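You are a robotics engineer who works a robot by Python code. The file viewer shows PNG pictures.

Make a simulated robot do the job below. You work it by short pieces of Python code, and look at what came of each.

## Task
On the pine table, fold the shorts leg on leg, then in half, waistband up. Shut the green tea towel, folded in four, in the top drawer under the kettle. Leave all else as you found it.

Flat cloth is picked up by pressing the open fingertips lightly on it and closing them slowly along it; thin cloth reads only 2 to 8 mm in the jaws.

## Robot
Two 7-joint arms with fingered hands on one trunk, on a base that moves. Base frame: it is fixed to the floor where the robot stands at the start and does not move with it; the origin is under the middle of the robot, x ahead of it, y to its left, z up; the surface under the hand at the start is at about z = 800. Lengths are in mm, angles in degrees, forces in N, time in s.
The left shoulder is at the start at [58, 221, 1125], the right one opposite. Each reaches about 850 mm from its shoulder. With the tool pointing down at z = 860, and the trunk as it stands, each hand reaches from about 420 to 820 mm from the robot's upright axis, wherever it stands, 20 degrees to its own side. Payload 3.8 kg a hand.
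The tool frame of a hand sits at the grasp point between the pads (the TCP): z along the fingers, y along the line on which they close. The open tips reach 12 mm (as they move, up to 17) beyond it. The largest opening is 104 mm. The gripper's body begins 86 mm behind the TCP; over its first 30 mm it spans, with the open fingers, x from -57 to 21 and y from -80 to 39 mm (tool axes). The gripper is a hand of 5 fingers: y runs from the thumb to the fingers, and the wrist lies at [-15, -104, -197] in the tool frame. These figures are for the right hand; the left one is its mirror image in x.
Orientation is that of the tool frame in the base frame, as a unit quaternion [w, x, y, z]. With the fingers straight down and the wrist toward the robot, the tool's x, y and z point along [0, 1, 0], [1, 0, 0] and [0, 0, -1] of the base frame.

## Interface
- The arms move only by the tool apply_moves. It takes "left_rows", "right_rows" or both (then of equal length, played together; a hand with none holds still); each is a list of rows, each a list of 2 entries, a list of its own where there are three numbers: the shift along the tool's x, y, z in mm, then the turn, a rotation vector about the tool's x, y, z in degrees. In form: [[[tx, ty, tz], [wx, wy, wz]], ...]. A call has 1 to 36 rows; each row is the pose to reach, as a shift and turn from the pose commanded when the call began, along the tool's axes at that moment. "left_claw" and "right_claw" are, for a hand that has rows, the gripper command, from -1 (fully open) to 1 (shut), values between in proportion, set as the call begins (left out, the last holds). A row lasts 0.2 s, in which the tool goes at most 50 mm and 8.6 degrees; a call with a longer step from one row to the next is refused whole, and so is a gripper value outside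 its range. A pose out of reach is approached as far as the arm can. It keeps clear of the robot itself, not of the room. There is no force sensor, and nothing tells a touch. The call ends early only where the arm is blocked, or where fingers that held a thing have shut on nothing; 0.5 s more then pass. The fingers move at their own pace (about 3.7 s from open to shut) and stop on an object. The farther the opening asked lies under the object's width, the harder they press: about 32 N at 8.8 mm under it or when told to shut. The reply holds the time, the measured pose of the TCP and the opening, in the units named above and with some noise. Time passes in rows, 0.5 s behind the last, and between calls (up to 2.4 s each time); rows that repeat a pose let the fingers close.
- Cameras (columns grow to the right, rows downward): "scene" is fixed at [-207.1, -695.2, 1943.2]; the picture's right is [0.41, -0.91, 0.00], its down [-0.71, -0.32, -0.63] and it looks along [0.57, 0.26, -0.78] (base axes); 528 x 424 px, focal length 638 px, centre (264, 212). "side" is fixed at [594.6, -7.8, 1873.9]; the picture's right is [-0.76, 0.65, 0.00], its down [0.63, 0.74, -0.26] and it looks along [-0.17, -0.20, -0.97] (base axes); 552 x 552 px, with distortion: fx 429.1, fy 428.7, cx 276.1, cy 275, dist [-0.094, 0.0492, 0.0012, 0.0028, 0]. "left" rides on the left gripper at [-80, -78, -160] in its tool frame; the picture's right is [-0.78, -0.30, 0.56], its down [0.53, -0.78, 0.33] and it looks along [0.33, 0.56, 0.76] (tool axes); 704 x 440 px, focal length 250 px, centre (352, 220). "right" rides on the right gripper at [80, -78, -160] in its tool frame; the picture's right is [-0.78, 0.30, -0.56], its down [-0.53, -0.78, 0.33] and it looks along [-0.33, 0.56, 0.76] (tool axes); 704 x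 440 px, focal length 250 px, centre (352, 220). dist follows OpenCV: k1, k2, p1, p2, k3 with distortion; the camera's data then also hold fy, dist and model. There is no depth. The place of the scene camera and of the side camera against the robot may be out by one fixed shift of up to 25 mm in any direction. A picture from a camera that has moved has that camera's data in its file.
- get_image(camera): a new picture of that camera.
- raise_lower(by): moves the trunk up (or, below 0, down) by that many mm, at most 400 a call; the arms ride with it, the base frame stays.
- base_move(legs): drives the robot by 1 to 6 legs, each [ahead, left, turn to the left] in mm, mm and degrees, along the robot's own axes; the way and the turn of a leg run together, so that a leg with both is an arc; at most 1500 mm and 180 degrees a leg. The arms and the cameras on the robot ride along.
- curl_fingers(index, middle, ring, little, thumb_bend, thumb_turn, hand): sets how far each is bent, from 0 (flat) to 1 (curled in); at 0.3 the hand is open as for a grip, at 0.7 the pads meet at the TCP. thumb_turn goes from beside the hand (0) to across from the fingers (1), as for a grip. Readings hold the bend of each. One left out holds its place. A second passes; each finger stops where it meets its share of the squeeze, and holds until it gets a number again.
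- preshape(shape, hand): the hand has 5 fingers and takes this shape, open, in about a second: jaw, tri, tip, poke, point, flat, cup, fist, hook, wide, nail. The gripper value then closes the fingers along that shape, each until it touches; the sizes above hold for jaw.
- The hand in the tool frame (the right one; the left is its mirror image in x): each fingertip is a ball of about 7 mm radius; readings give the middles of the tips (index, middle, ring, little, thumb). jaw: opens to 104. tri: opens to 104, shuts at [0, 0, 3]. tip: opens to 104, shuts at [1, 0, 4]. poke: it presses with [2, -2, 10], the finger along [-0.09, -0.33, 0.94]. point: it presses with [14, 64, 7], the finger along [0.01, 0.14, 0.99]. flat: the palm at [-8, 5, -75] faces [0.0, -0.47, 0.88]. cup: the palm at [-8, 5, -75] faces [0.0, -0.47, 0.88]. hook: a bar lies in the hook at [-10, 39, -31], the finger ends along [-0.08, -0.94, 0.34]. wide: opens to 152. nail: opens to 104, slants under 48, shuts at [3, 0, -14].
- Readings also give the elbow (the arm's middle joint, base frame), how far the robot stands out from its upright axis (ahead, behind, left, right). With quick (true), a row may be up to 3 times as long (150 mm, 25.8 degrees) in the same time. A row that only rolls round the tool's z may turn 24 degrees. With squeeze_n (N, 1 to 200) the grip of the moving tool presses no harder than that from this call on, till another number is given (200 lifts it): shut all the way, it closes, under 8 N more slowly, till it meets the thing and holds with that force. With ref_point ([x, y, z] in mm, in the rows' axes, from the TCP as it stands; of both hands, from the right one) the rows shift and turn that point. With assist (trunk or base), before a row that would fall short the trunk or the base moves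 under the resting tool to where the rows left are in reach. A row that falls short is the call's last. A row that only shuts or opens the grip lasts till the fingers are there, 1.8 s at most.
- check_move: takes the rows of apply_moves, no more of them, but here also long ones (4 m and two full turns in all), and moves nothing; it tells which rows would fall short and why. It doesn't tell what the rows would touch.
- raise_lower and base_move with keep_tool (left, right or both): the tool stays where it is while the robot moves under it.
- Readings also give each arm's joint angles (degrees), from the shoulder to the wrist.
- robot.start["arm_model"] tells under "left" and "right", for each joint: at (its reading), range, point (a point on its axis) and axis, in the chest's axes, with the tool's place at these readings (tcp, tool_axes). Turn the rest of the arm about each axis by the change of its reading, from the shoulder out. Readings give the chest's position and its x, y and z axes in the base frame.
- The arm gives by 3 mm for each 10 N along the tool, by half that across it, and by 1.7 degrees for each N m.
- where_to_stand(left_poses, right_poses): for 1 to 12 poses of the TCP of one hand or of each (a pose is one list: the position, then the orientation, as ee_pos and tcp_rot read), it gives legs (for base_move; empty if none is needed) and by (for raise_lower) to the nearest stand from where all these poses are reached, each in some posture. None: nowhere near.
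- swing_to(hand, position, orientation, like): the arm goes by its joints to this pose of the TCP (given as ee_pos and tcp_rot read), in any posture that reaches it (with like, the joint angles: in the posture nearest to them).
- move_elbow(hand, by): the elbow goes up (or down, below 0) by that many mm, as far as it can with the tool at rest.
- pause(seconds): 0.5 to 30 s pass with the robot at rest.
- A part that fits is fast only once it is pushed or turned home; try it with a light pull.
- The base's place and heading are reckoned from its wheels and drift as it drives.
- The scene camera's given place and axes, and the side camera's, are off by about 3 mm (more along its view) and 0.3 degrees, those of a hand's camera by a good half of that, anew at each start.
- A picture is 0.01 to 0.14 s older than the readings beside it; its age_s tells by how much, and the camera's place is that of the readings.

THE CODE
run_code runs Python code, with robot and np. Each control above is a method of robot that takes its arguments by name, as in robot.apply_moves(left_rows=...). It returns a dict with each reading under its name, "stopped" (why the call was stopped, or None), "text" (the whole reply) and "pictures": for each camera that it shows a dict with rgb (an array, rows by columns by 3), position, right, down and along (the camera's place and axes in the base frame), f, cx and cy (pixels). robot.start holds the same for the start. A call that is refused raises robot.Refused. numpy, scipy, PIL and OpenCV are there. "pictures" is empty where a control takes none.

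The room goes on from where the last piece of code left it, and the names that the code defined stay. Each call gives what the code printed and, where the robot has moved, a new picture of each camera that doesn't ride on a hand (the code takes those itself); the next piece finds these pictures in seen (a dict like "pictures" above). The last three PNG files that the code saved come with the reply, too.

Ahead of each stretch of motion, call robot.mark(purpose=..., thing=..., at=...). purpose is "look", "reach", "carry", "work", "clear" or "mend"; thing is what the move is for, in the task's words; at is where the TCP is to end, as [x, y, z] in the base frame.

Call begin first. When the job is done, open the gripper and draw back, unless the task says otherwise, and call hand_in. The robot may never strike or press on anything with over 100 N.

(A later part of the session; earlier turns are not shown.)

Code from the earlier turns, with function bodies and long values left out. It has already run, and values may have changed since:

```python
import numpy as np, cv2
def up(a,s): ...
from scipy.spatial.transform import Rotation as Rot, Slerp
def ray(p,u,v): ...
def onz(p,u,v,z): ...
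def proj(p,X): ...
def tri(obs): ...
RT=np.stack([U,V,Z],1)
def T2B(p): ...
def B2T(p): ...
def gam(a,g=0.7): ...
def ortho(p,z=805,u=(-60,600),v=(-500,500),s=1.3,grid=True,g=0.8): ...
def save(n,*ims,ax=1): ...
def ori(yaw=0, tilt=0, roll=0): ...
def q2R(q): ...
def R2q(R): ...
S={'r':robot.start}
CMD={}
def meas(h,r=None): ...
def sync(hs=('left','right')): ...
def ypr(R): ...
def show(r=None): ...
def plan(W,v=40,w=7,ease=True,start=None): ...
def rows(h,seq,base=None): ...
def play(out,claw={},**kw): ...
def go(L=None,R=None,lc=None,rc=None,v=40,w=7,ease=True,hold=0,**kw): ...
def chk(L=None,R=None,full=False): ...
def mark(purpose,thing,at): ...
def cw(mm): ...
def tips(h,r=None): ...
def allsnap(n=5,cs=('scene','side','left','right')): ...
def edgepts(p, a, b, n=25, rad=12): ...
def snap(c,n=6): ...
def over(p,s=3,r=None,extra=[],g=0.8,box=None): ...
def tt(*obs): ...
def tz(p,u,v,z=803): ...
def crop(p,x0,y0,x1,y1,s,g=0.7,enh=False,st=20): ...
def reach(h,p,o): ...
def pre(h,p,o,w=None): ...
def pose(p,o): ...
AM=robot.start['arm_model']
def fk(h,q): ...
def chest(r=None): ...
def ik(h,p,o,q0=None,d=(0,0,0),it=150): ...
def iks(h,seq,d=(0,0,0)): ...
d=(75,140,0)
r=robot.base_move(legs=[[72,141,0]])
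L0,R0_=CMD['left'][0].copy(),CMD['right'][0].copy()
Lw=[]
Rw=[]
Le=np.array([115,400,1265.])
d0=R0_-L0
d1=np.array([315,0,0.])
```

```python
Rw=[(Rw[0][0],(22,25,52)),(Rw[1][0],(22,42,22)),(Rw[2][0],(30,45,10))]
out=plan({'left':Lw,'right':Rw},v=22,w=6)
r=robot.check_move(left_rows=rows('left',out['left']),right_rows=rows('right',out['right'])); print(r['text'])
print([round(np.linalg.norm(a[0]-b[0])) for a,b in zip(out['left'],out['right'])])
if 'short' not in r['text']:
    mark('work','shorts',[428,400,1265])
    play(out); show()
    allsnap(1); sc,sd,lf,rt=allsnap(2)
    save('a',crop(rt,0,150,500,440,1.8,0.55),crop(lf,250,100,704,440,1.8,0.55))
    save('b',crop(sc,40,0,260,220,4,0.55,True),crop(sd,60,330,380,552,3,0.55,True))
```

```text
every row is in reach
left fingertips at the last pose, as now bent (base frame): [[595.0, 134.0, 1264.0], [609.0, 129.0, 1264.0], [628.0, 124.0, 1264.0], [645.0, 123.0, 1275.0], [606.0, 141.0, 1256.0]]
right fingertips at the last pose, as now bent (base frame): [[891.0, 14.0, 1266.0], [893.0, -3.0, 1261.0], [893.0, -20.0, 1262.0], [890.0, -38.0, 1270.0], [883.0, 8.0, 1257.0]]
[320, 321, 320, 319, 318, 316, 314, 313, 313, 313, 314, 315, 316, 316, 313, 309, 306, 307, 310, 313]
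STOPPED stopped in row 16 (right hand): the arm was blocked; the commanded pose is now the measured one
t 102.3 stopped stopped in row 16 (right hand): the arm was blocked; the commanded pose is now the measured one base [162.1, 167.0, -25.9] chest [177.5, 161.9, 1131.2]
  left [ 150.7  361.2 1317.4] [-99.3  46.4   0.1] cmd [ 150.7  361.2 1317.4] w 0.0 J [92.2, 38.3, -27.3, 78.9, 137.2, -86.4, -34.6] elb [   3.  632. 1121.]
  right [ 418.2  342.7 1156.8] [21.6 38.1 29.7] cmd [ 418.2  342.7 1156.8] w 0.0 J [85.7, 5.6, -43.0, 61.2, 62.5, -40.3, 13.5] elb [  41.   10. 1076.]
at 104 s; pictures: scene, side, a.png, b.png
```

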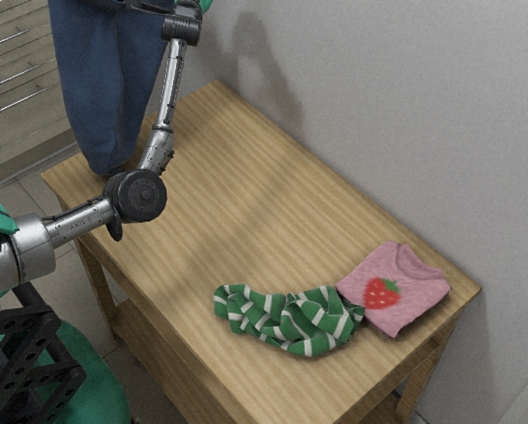

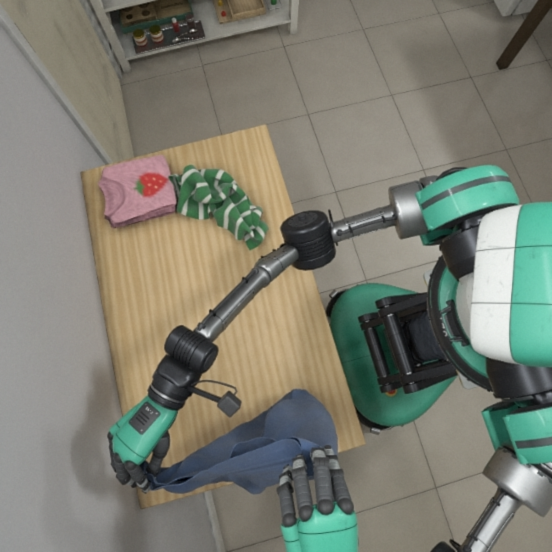

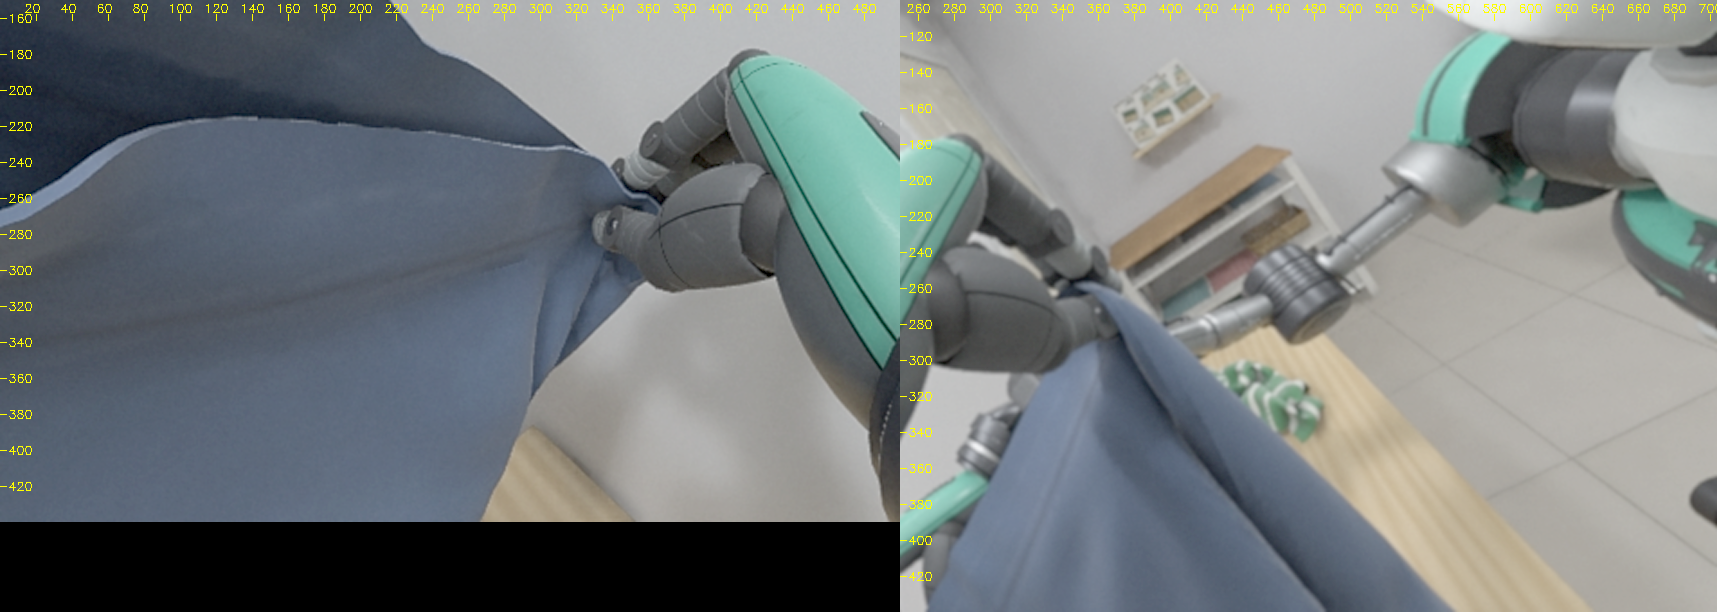

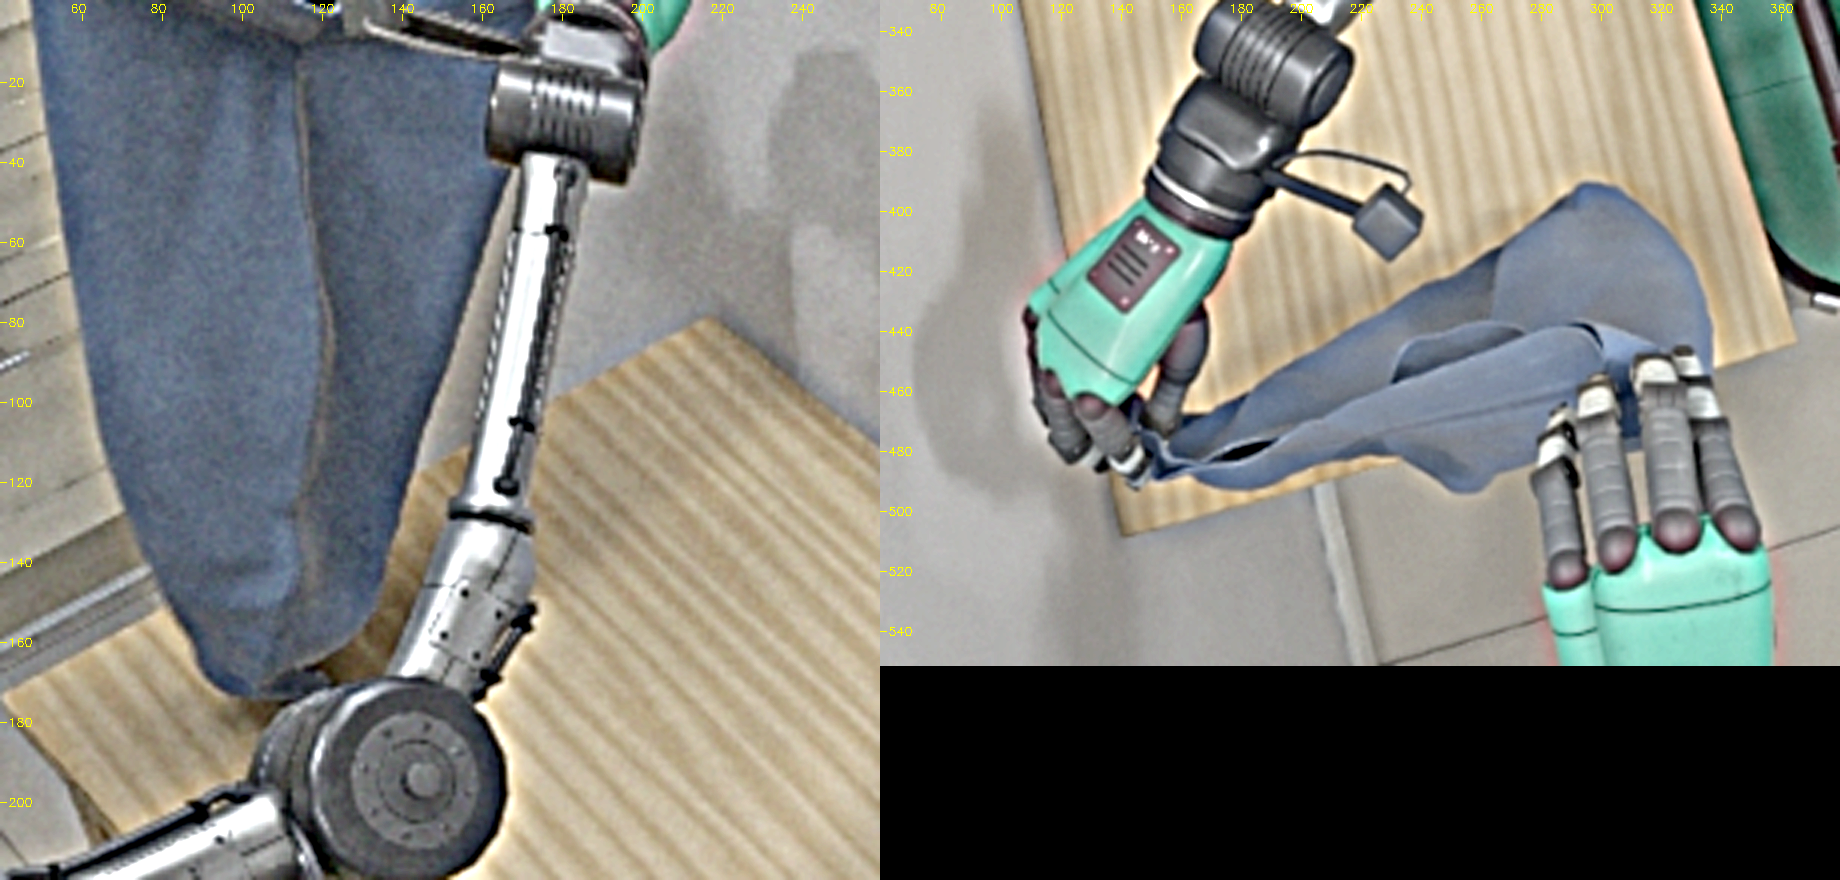

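```python
print(S['r']['text'])
print(out['left'][15][0],out['right'][15][0],ypr(out['right'][15][1]))
print(np.linalg.norm(meas('left')[0]-meas('right')[0]))
sc,sd,lf,rt=allsnap(2)
save('a',gam(up(rt['rgb'],1.6)),gam(up(lf['rgb'],1.6)),ax=0)
save('b',gam(up(sc['rgb'],1.8)),gam(up(sd['rgb'],1.6)))
```

```text
t: 102.3
left_ee_pos: [619.3, 86.2, 1317.4]
left_tcp_rot: [0.377, 0.879, -0.268, -0.114]
left_grip_width: 0.0
left_shape: jaw
left_bend: [0.68, 0.71, 0.72, 0.72, 0.7, 1.0]
left_fingertips: [[-7.1, 3.7, 4.7], [7.5, 2.9, 4.3], [26.8, 0.3, 0.9], [43.1, 1.5, -11.9], [1.2, -8.4, 4.5]]
left_joint angles: [92.2, 38.3, -27.3, 78.9, 137.2, -86.4, -34.6]
left_elbow: [597.9, 393.9, 1121.1]
right_ee_pos: [854.6, -42.4, 1156.8]
right_tcp_rot: [0.063, 0.606, 0.689, 0.393]
right_grip_width: 0.0
right_shape: jaw
right_bend: [0.69, 0.71, 0.72, 0.72, 0.71, 1.0]
right_fingertips: [[7.4, 4.7, 3.4], [-10.4, -0.7, 5.1], [-26.4, -0.7, -0.3], [-42.4, 2.2, -12.5], [1.9, -7.7, 2.8]]
right_joint angles: [85.7, 5.6, -43.0, 61.2, 62.5, -40.3, 13.5]
right_elbow: [373.0, -186.8, 1075.8]
left joints allow a turn about the tool's z of: [50.0, -180.0]
right joints allow a turn about the tool's z of: [90.0, -40.0]
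trunk travel left (down, up): [-205.0, 251.0]
robot x, y, heading: [162.1, 167.0, -25.9]
stands out: [760.0, 390.0, 460.0, 330.0]
chest position: [177.5, 161.9, 1131.2]
chest axes: [[0.8879, -0.4289, -0.1665], [0.4351, 0.9004, 0.0004], [0.1498, -0.0728, 0.986]]
stopped in row 16 (right hand): the arm was blocked; the commanded pose is now the measured one
[ 136.56681652  375.50538985 1302.68505274] [ 427.27962198  362.62553268 1199.61655668] [23.8 42.8 19.3]
312.56424939522446
at 104 s; pictures: a.png, b.png
```

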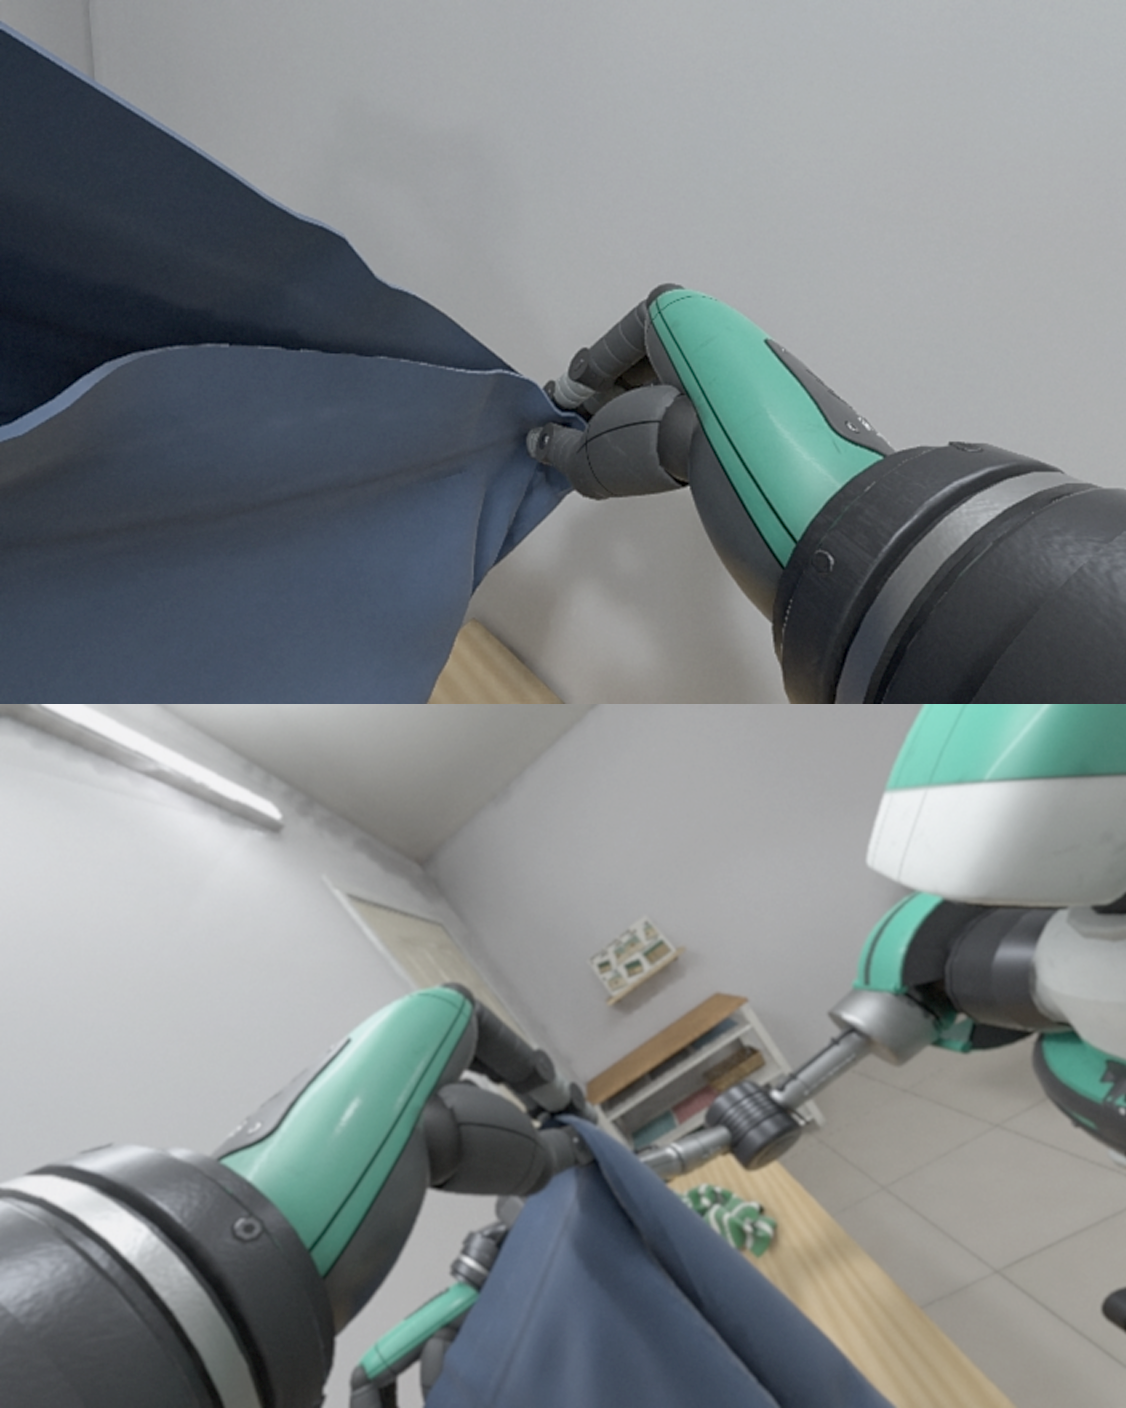

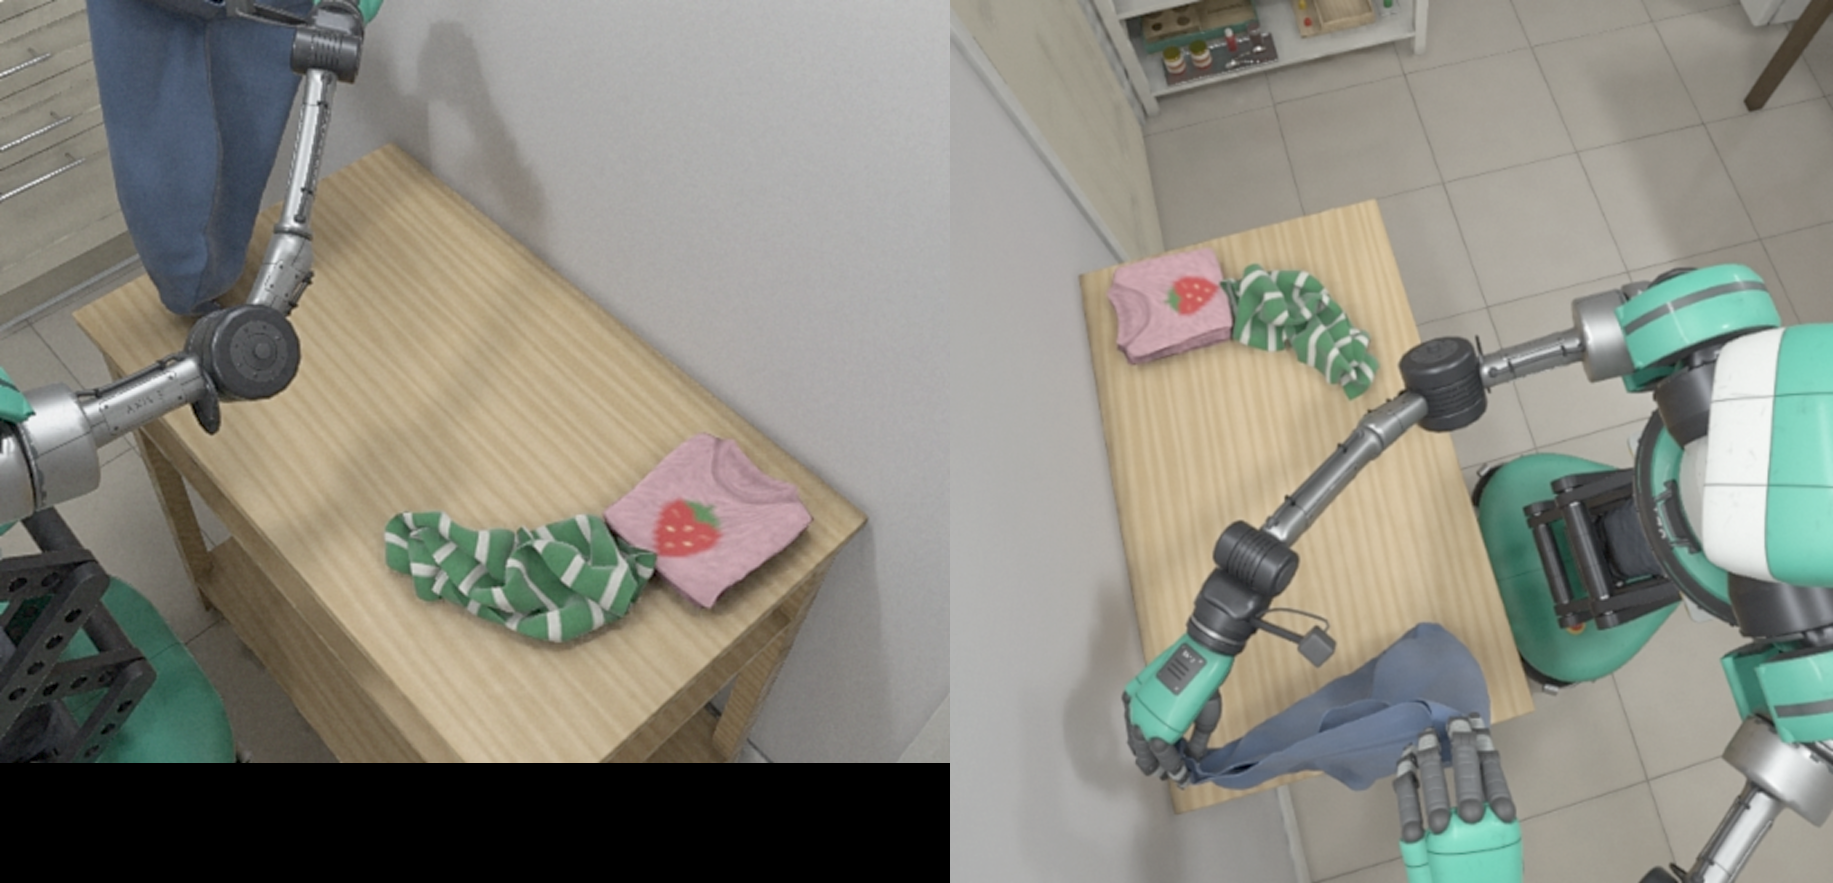

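```python
Lw=[([132,340,1300],(-96,43,0)),([120,315,1275],(-92,38,0))]
Rw=[([420,325,1215],(24,42,20)),([421,315,1275],(28,45,10))]
iks('right',Rw)
out=plan({'left':Lw,'right':Rw},v=20,w=6)
print([round(np.linalg.norm(a[0]-b[0])) for a,b in zip(out['left'],out['right'])])
mark('work','shorts',[421,315,1275])
play(out); show()
allsnap(1); sc,sd,lf,rt=allsnap(2)
save('a',crop(rt,0,150,500,440,1.8,0.55),crop(lf,250,100,704,440,1.8,0.55))
save('b',crop(sc,40,0,260,220,4,0.55,True),crop(sd,60,330,380,552,3,0.55,True))
```

```text
right [420, 325, 1215] (24, 42, 20) [ 98.  11. -56.  62.  64. -38.  21.] err 0.0 0.0 elbow [  43.  -15. 1131.]
right [421, 315, 1275] (28, 45, 10) [106.  10. -58.  59.  62. -40.  20.] err 0.0 0.0 elbow [  40.  -10. 1173.]
[310, 306, 303, 301, 299, 299, 300, 301]
t 106.1 stopped None base [162.1, 167.0, -25.9] chest [177.6, 162.7, 1131.1]
  left [ 119.7  315.5 1275.4] [-92.2  38.2  -0.1] cmd [ 120.  315. 1275.] w 0.0 J [88.4, 43.2, -30.2, 97.3, 129.3, -77.0, -25.3] elb [ -13.  651. 1107.]
  right [ 420.6  315.2 1275.2] [28.  44.9 10. ] cmd [ 421.  315. 1275.] w 0.0 J [99.4, 5.3, -43.8, 59.1, 52.7, -46.1, 14.4] elb [  45.   12. 1146.]
at 108 s; pictures: scene, side, a.png, b.png
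```

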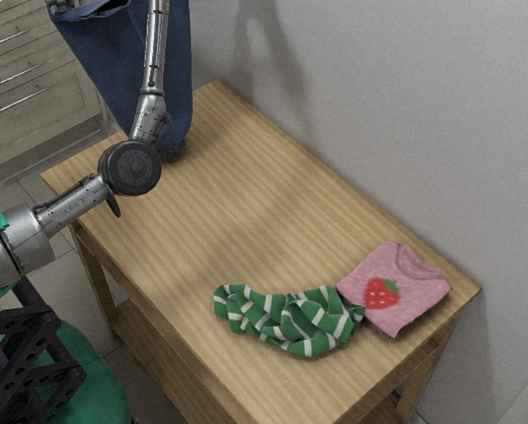

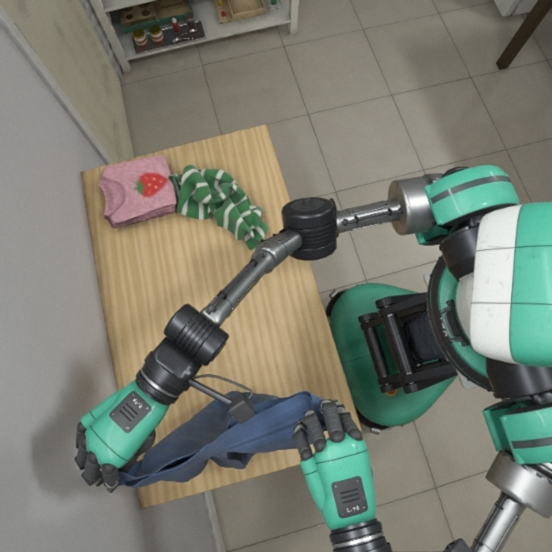

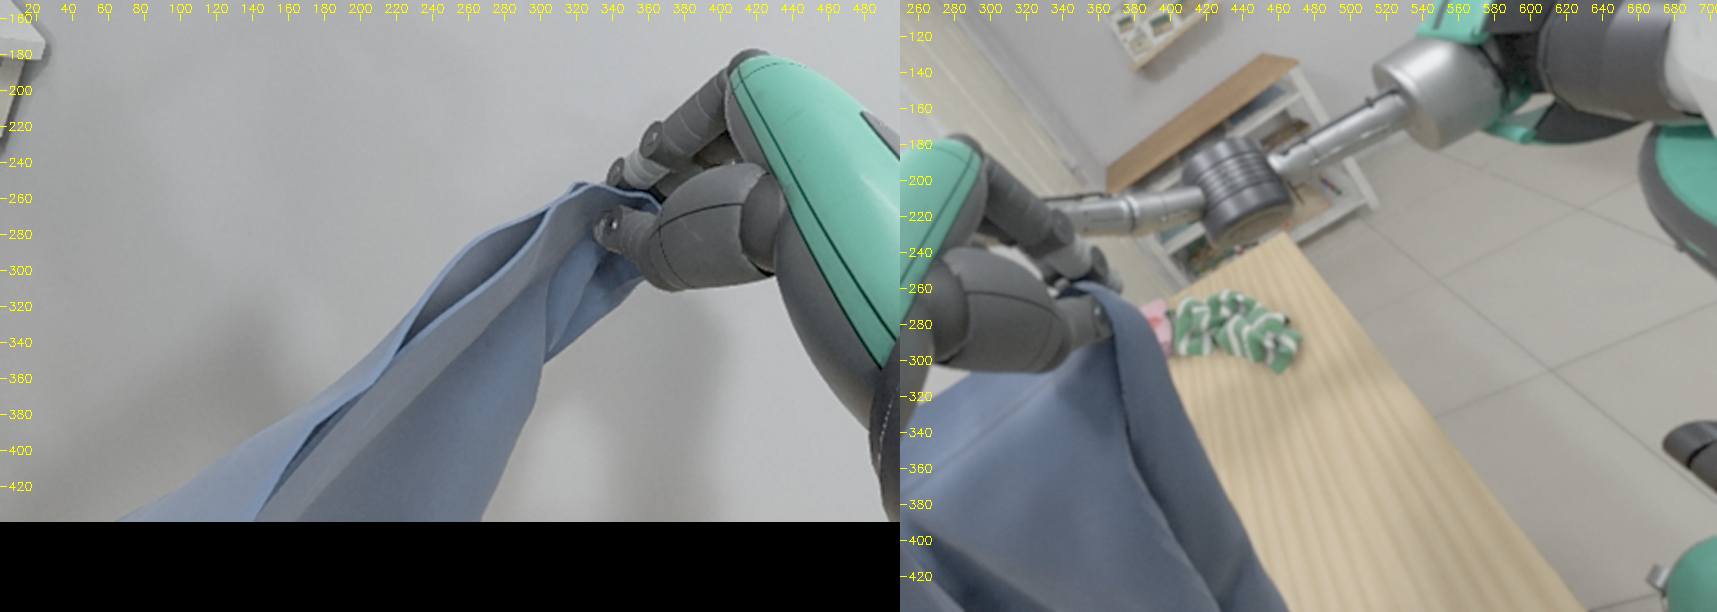

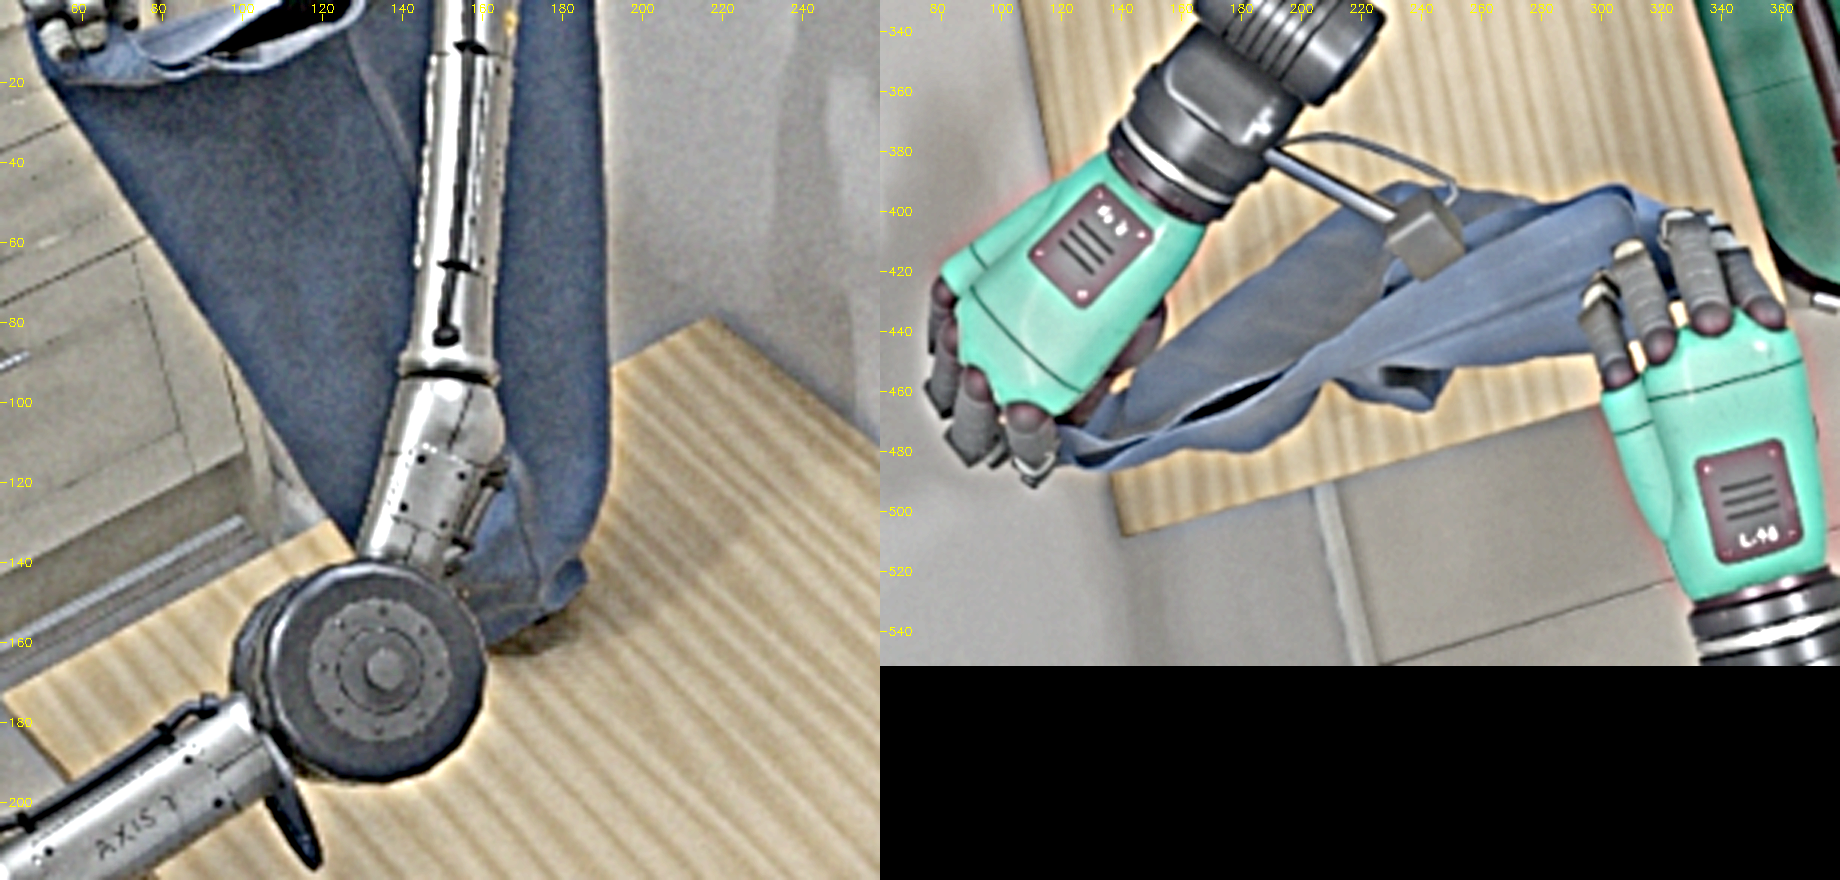

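```python
sc,sd,lf,rt=allsnap(4)
save('a',crop(lf,100,200,520,440,3.2,0.5,True))
save('b',crop(sc,40,0,240,200,6,0.45,True))
save('c',crop(sd,100,370,350,510,6,0.5,True))
```

```text
at 108 s; pictures: a.png, b.png, c.png
```

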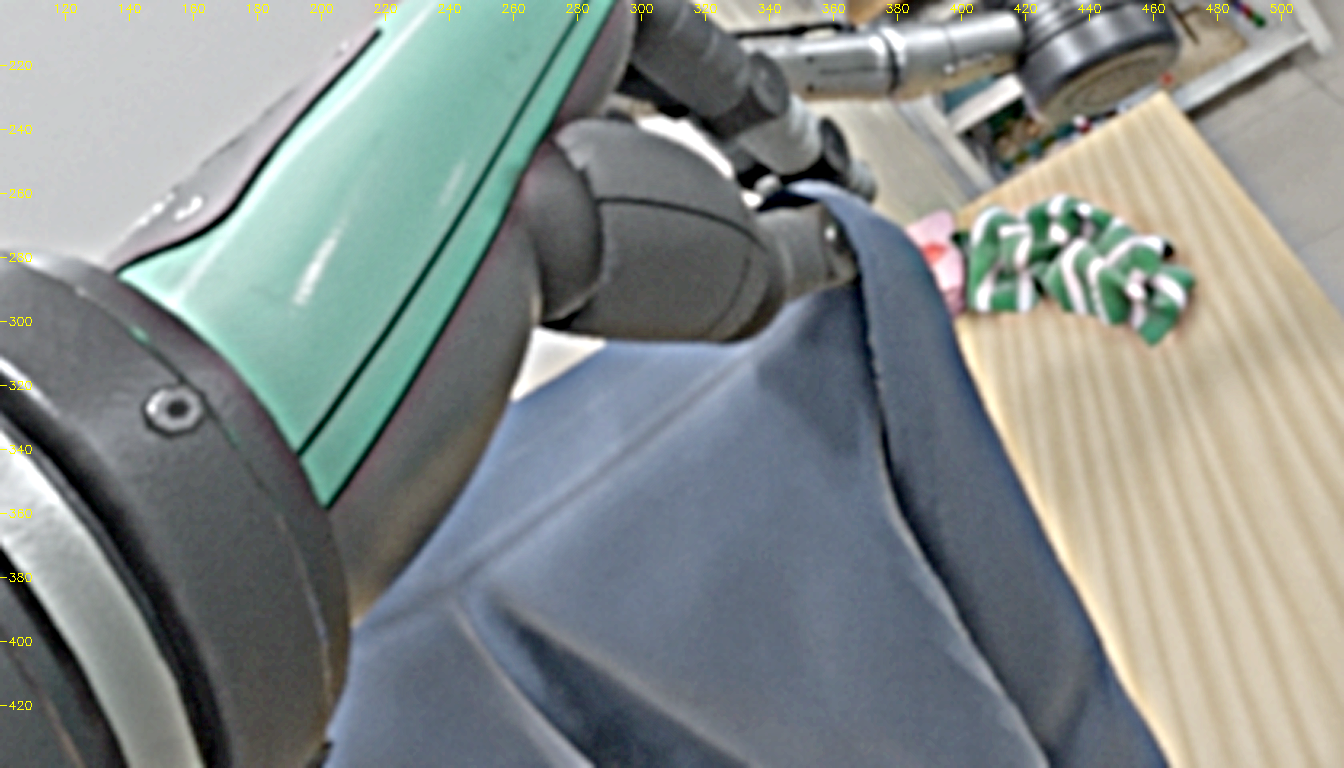

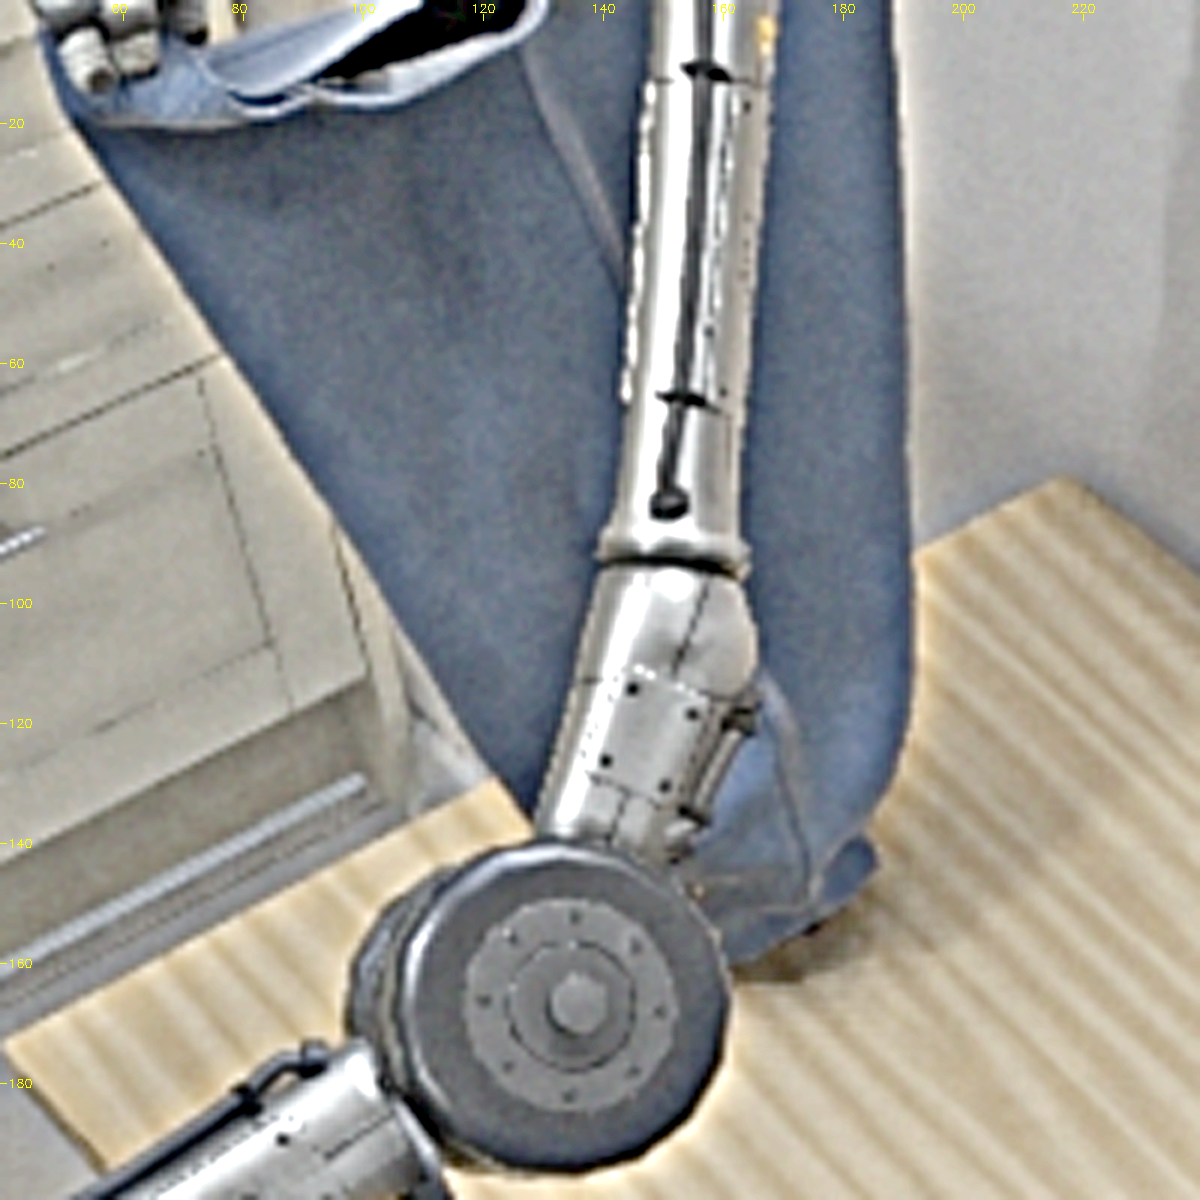

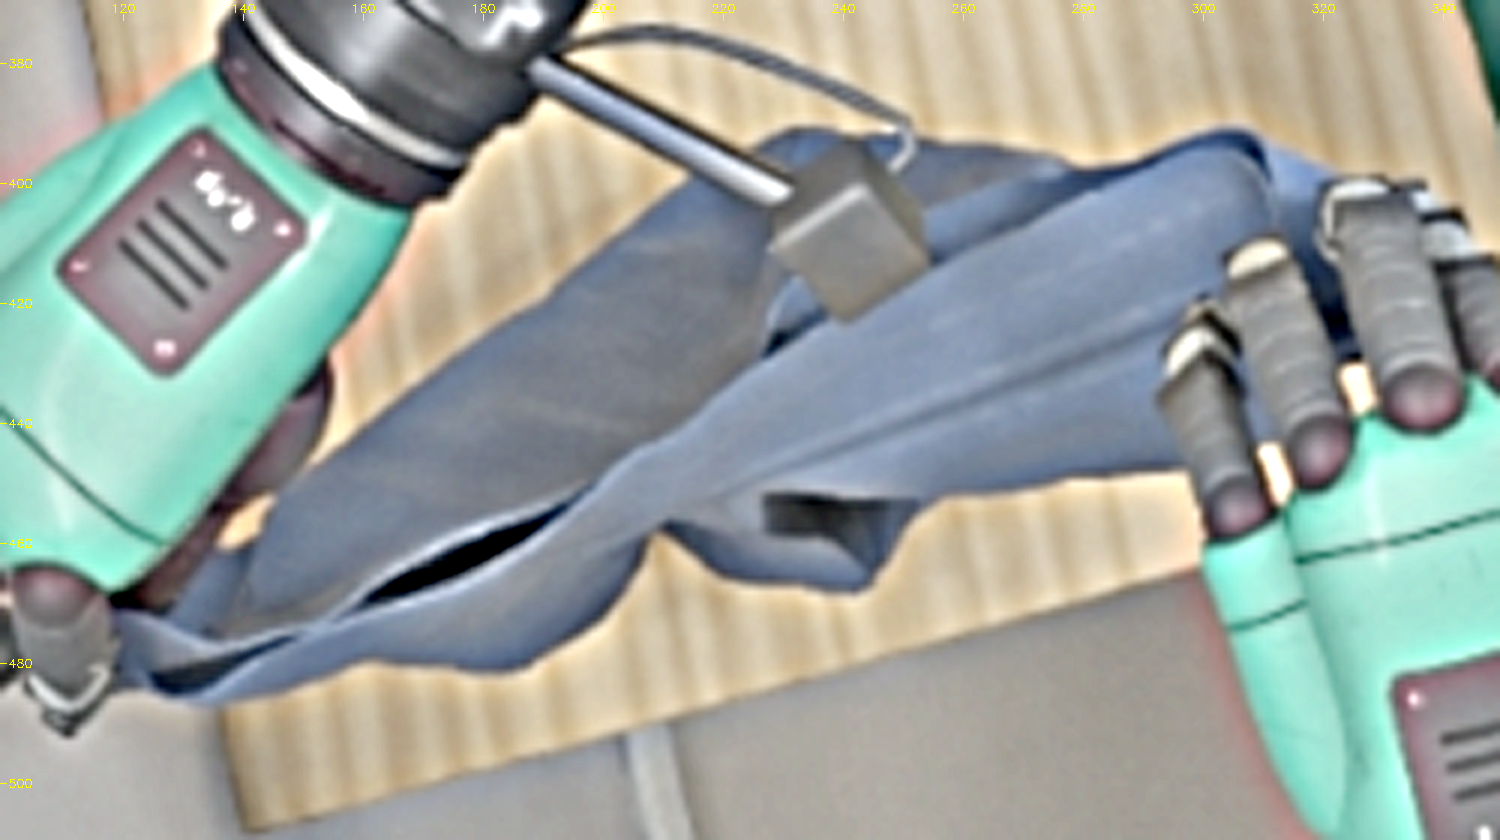

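```python
mark('carry','shorts',[421,425,1305])
go([([120,315,1305],)],[([423,315,1305],)],v=18)
r=robot.base_move(legs=[[-2,110,0]]); S['r']=r; sync(); show()
allsnap(1); sc,sd,lf,rt=allsnap(1)
save('a',crop(sc,0,0,240,200,4,0.45,True),crop(sd,100,380,380,552,3,0.5,True))
```

```text
t 111.4 stopped None base [208.3, 270.8, -25.7] chest [224.8, 263.8, 1130.7]
  left [ 120.1  426.  1305.5] [-92.5  38.    0.2] cmd [ 120.1  426.  1305.5] w 0.0 J [94.6, 41.3, -31.9, 92.8, 129.6, -78.7, -23.8] elb [  -4.  754. 1129.]
  right [ 422.2  425.5 1305. ] [27.9 45.  10.1] cmd [ 422.2  425.5 1305. ] w 0.0 J [104.3, 2.8, -42.5, 52.8, 55.0, -47.3, 11.3] elb [  43.  136. 1170.]
at 113 s; pictures: scene, side, a.png
```

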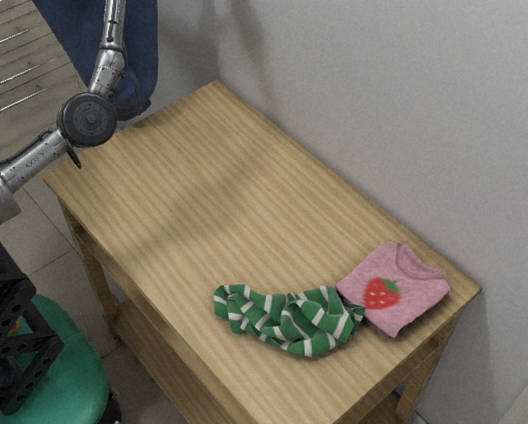

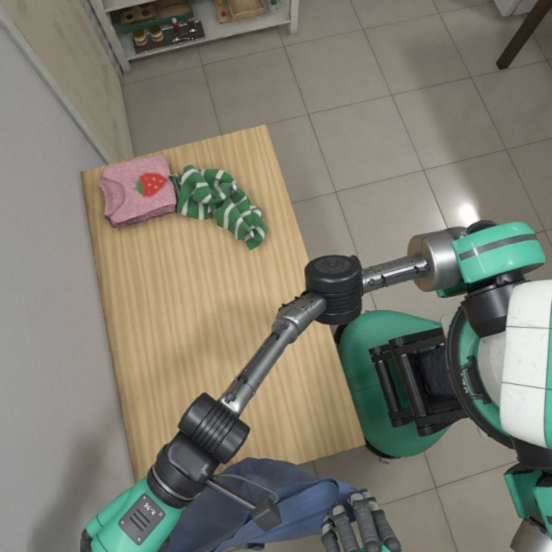

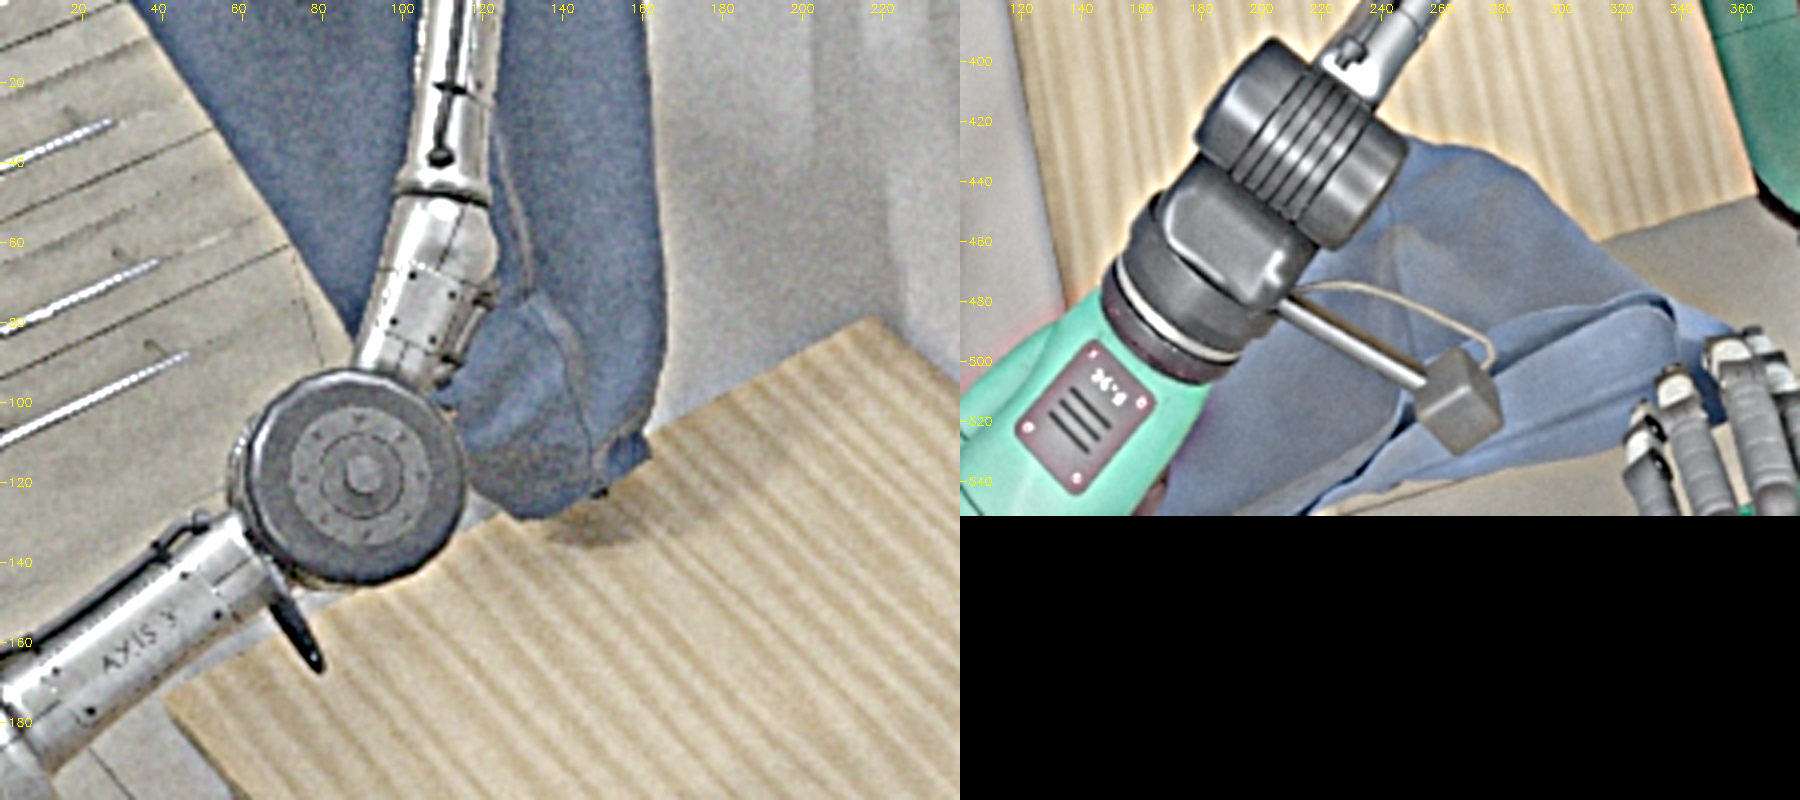

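```python
Lw=[([120,385,1240],(-90,35,0)),([120,260,1040],(-86,22,0)),([120,135,880],(-80,10,0))]
Rw=[([424,385,1240],(30,43,8)),([425,260,1040],(40,35,0)),([426,135,880],(45,28,0))]
chk(Lw,Rw)
mark('carry','shorts',[426,-30,880])
go(Lw,Rw,v=32); show()
if not S['r']['stopped']:
    r=robot.base_move(legs=[[3,-160,0]]); S['r']=r; sync(); show()
sc,sd,lf,rt=allsnap(6)
save('a',crop(sc,80,80,330,280,5,0.5,True))
save('b',crop(sd,100,260,340,480,5,0.5,True))
save('c',gam(up(rt['rgb'],1.6),.55),gam(up(lf['rgb'],1.6),.55),ax=0)
```

```text
left 13 every row is in reach
left fingertips at the last pose, as now bent (base frame): [[490.0, -109.0, 876.0], [504.0, -112.0, 877.0], [524.0, -113.0, 879.0], [539.0, -117.0, 892.0], [501.0, -99.0, 875.0]]
right 13 every row is in reach
right fingertips at the last pose, as now bent (base frame): [[777.0, -225.0, 879.0], [780.0, -243.0, 877.0], [784.0, -259.0, 881.0], [786.0, -275.0, 893.0], [769.0, -234.0, 875.0]]
t 120.3 stopped None base [208.2, 270.7, -25.7] chest [224.7, 264.3, 1130.7]
  left [120.6 135.6 880.9] [-80.   10.1   0. ] cmd [120. 135. 880.] w 0.0 J [77.9, 9.5, -78.9, 93.5, 67.4, -51.1, 2.0] elb [  36.  592. 1021.]
  right [425.2 135.7 881.8] [45.  27.9  0.2] cmd [426. 135. 880.] w 0.0 J [63.9, 29.7, -32.1, 52.4, 93.9, -52.2, -58.3] elb [-24.  -0. 992.]
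t 122.3 stopped None base [139.4, 122.8, -26.2] chest [154.8, 113.0, 1130.6]
  left [119.  -32.6 880.3] [-80.2   9.9   0. ] cmd [119.  -32.6 880.3] w 0.0 J [77.9, 9.5, -78.9, 93.5, 67.4, -51.1, 1.9] elb [  36.  425. 1021.]
  right [423.5 -33.6 881.1] [44.7 27.9  0.3] cmd [423.5 -33.6 881.1] w 0.0 J [63.9, 29.7, -32.1, 52.4, 93.9, -52.2, -58.3] elb [ -26. -166.  992.]
at 123 s; pictures: scene, side, a.png, b.png, c.png
```

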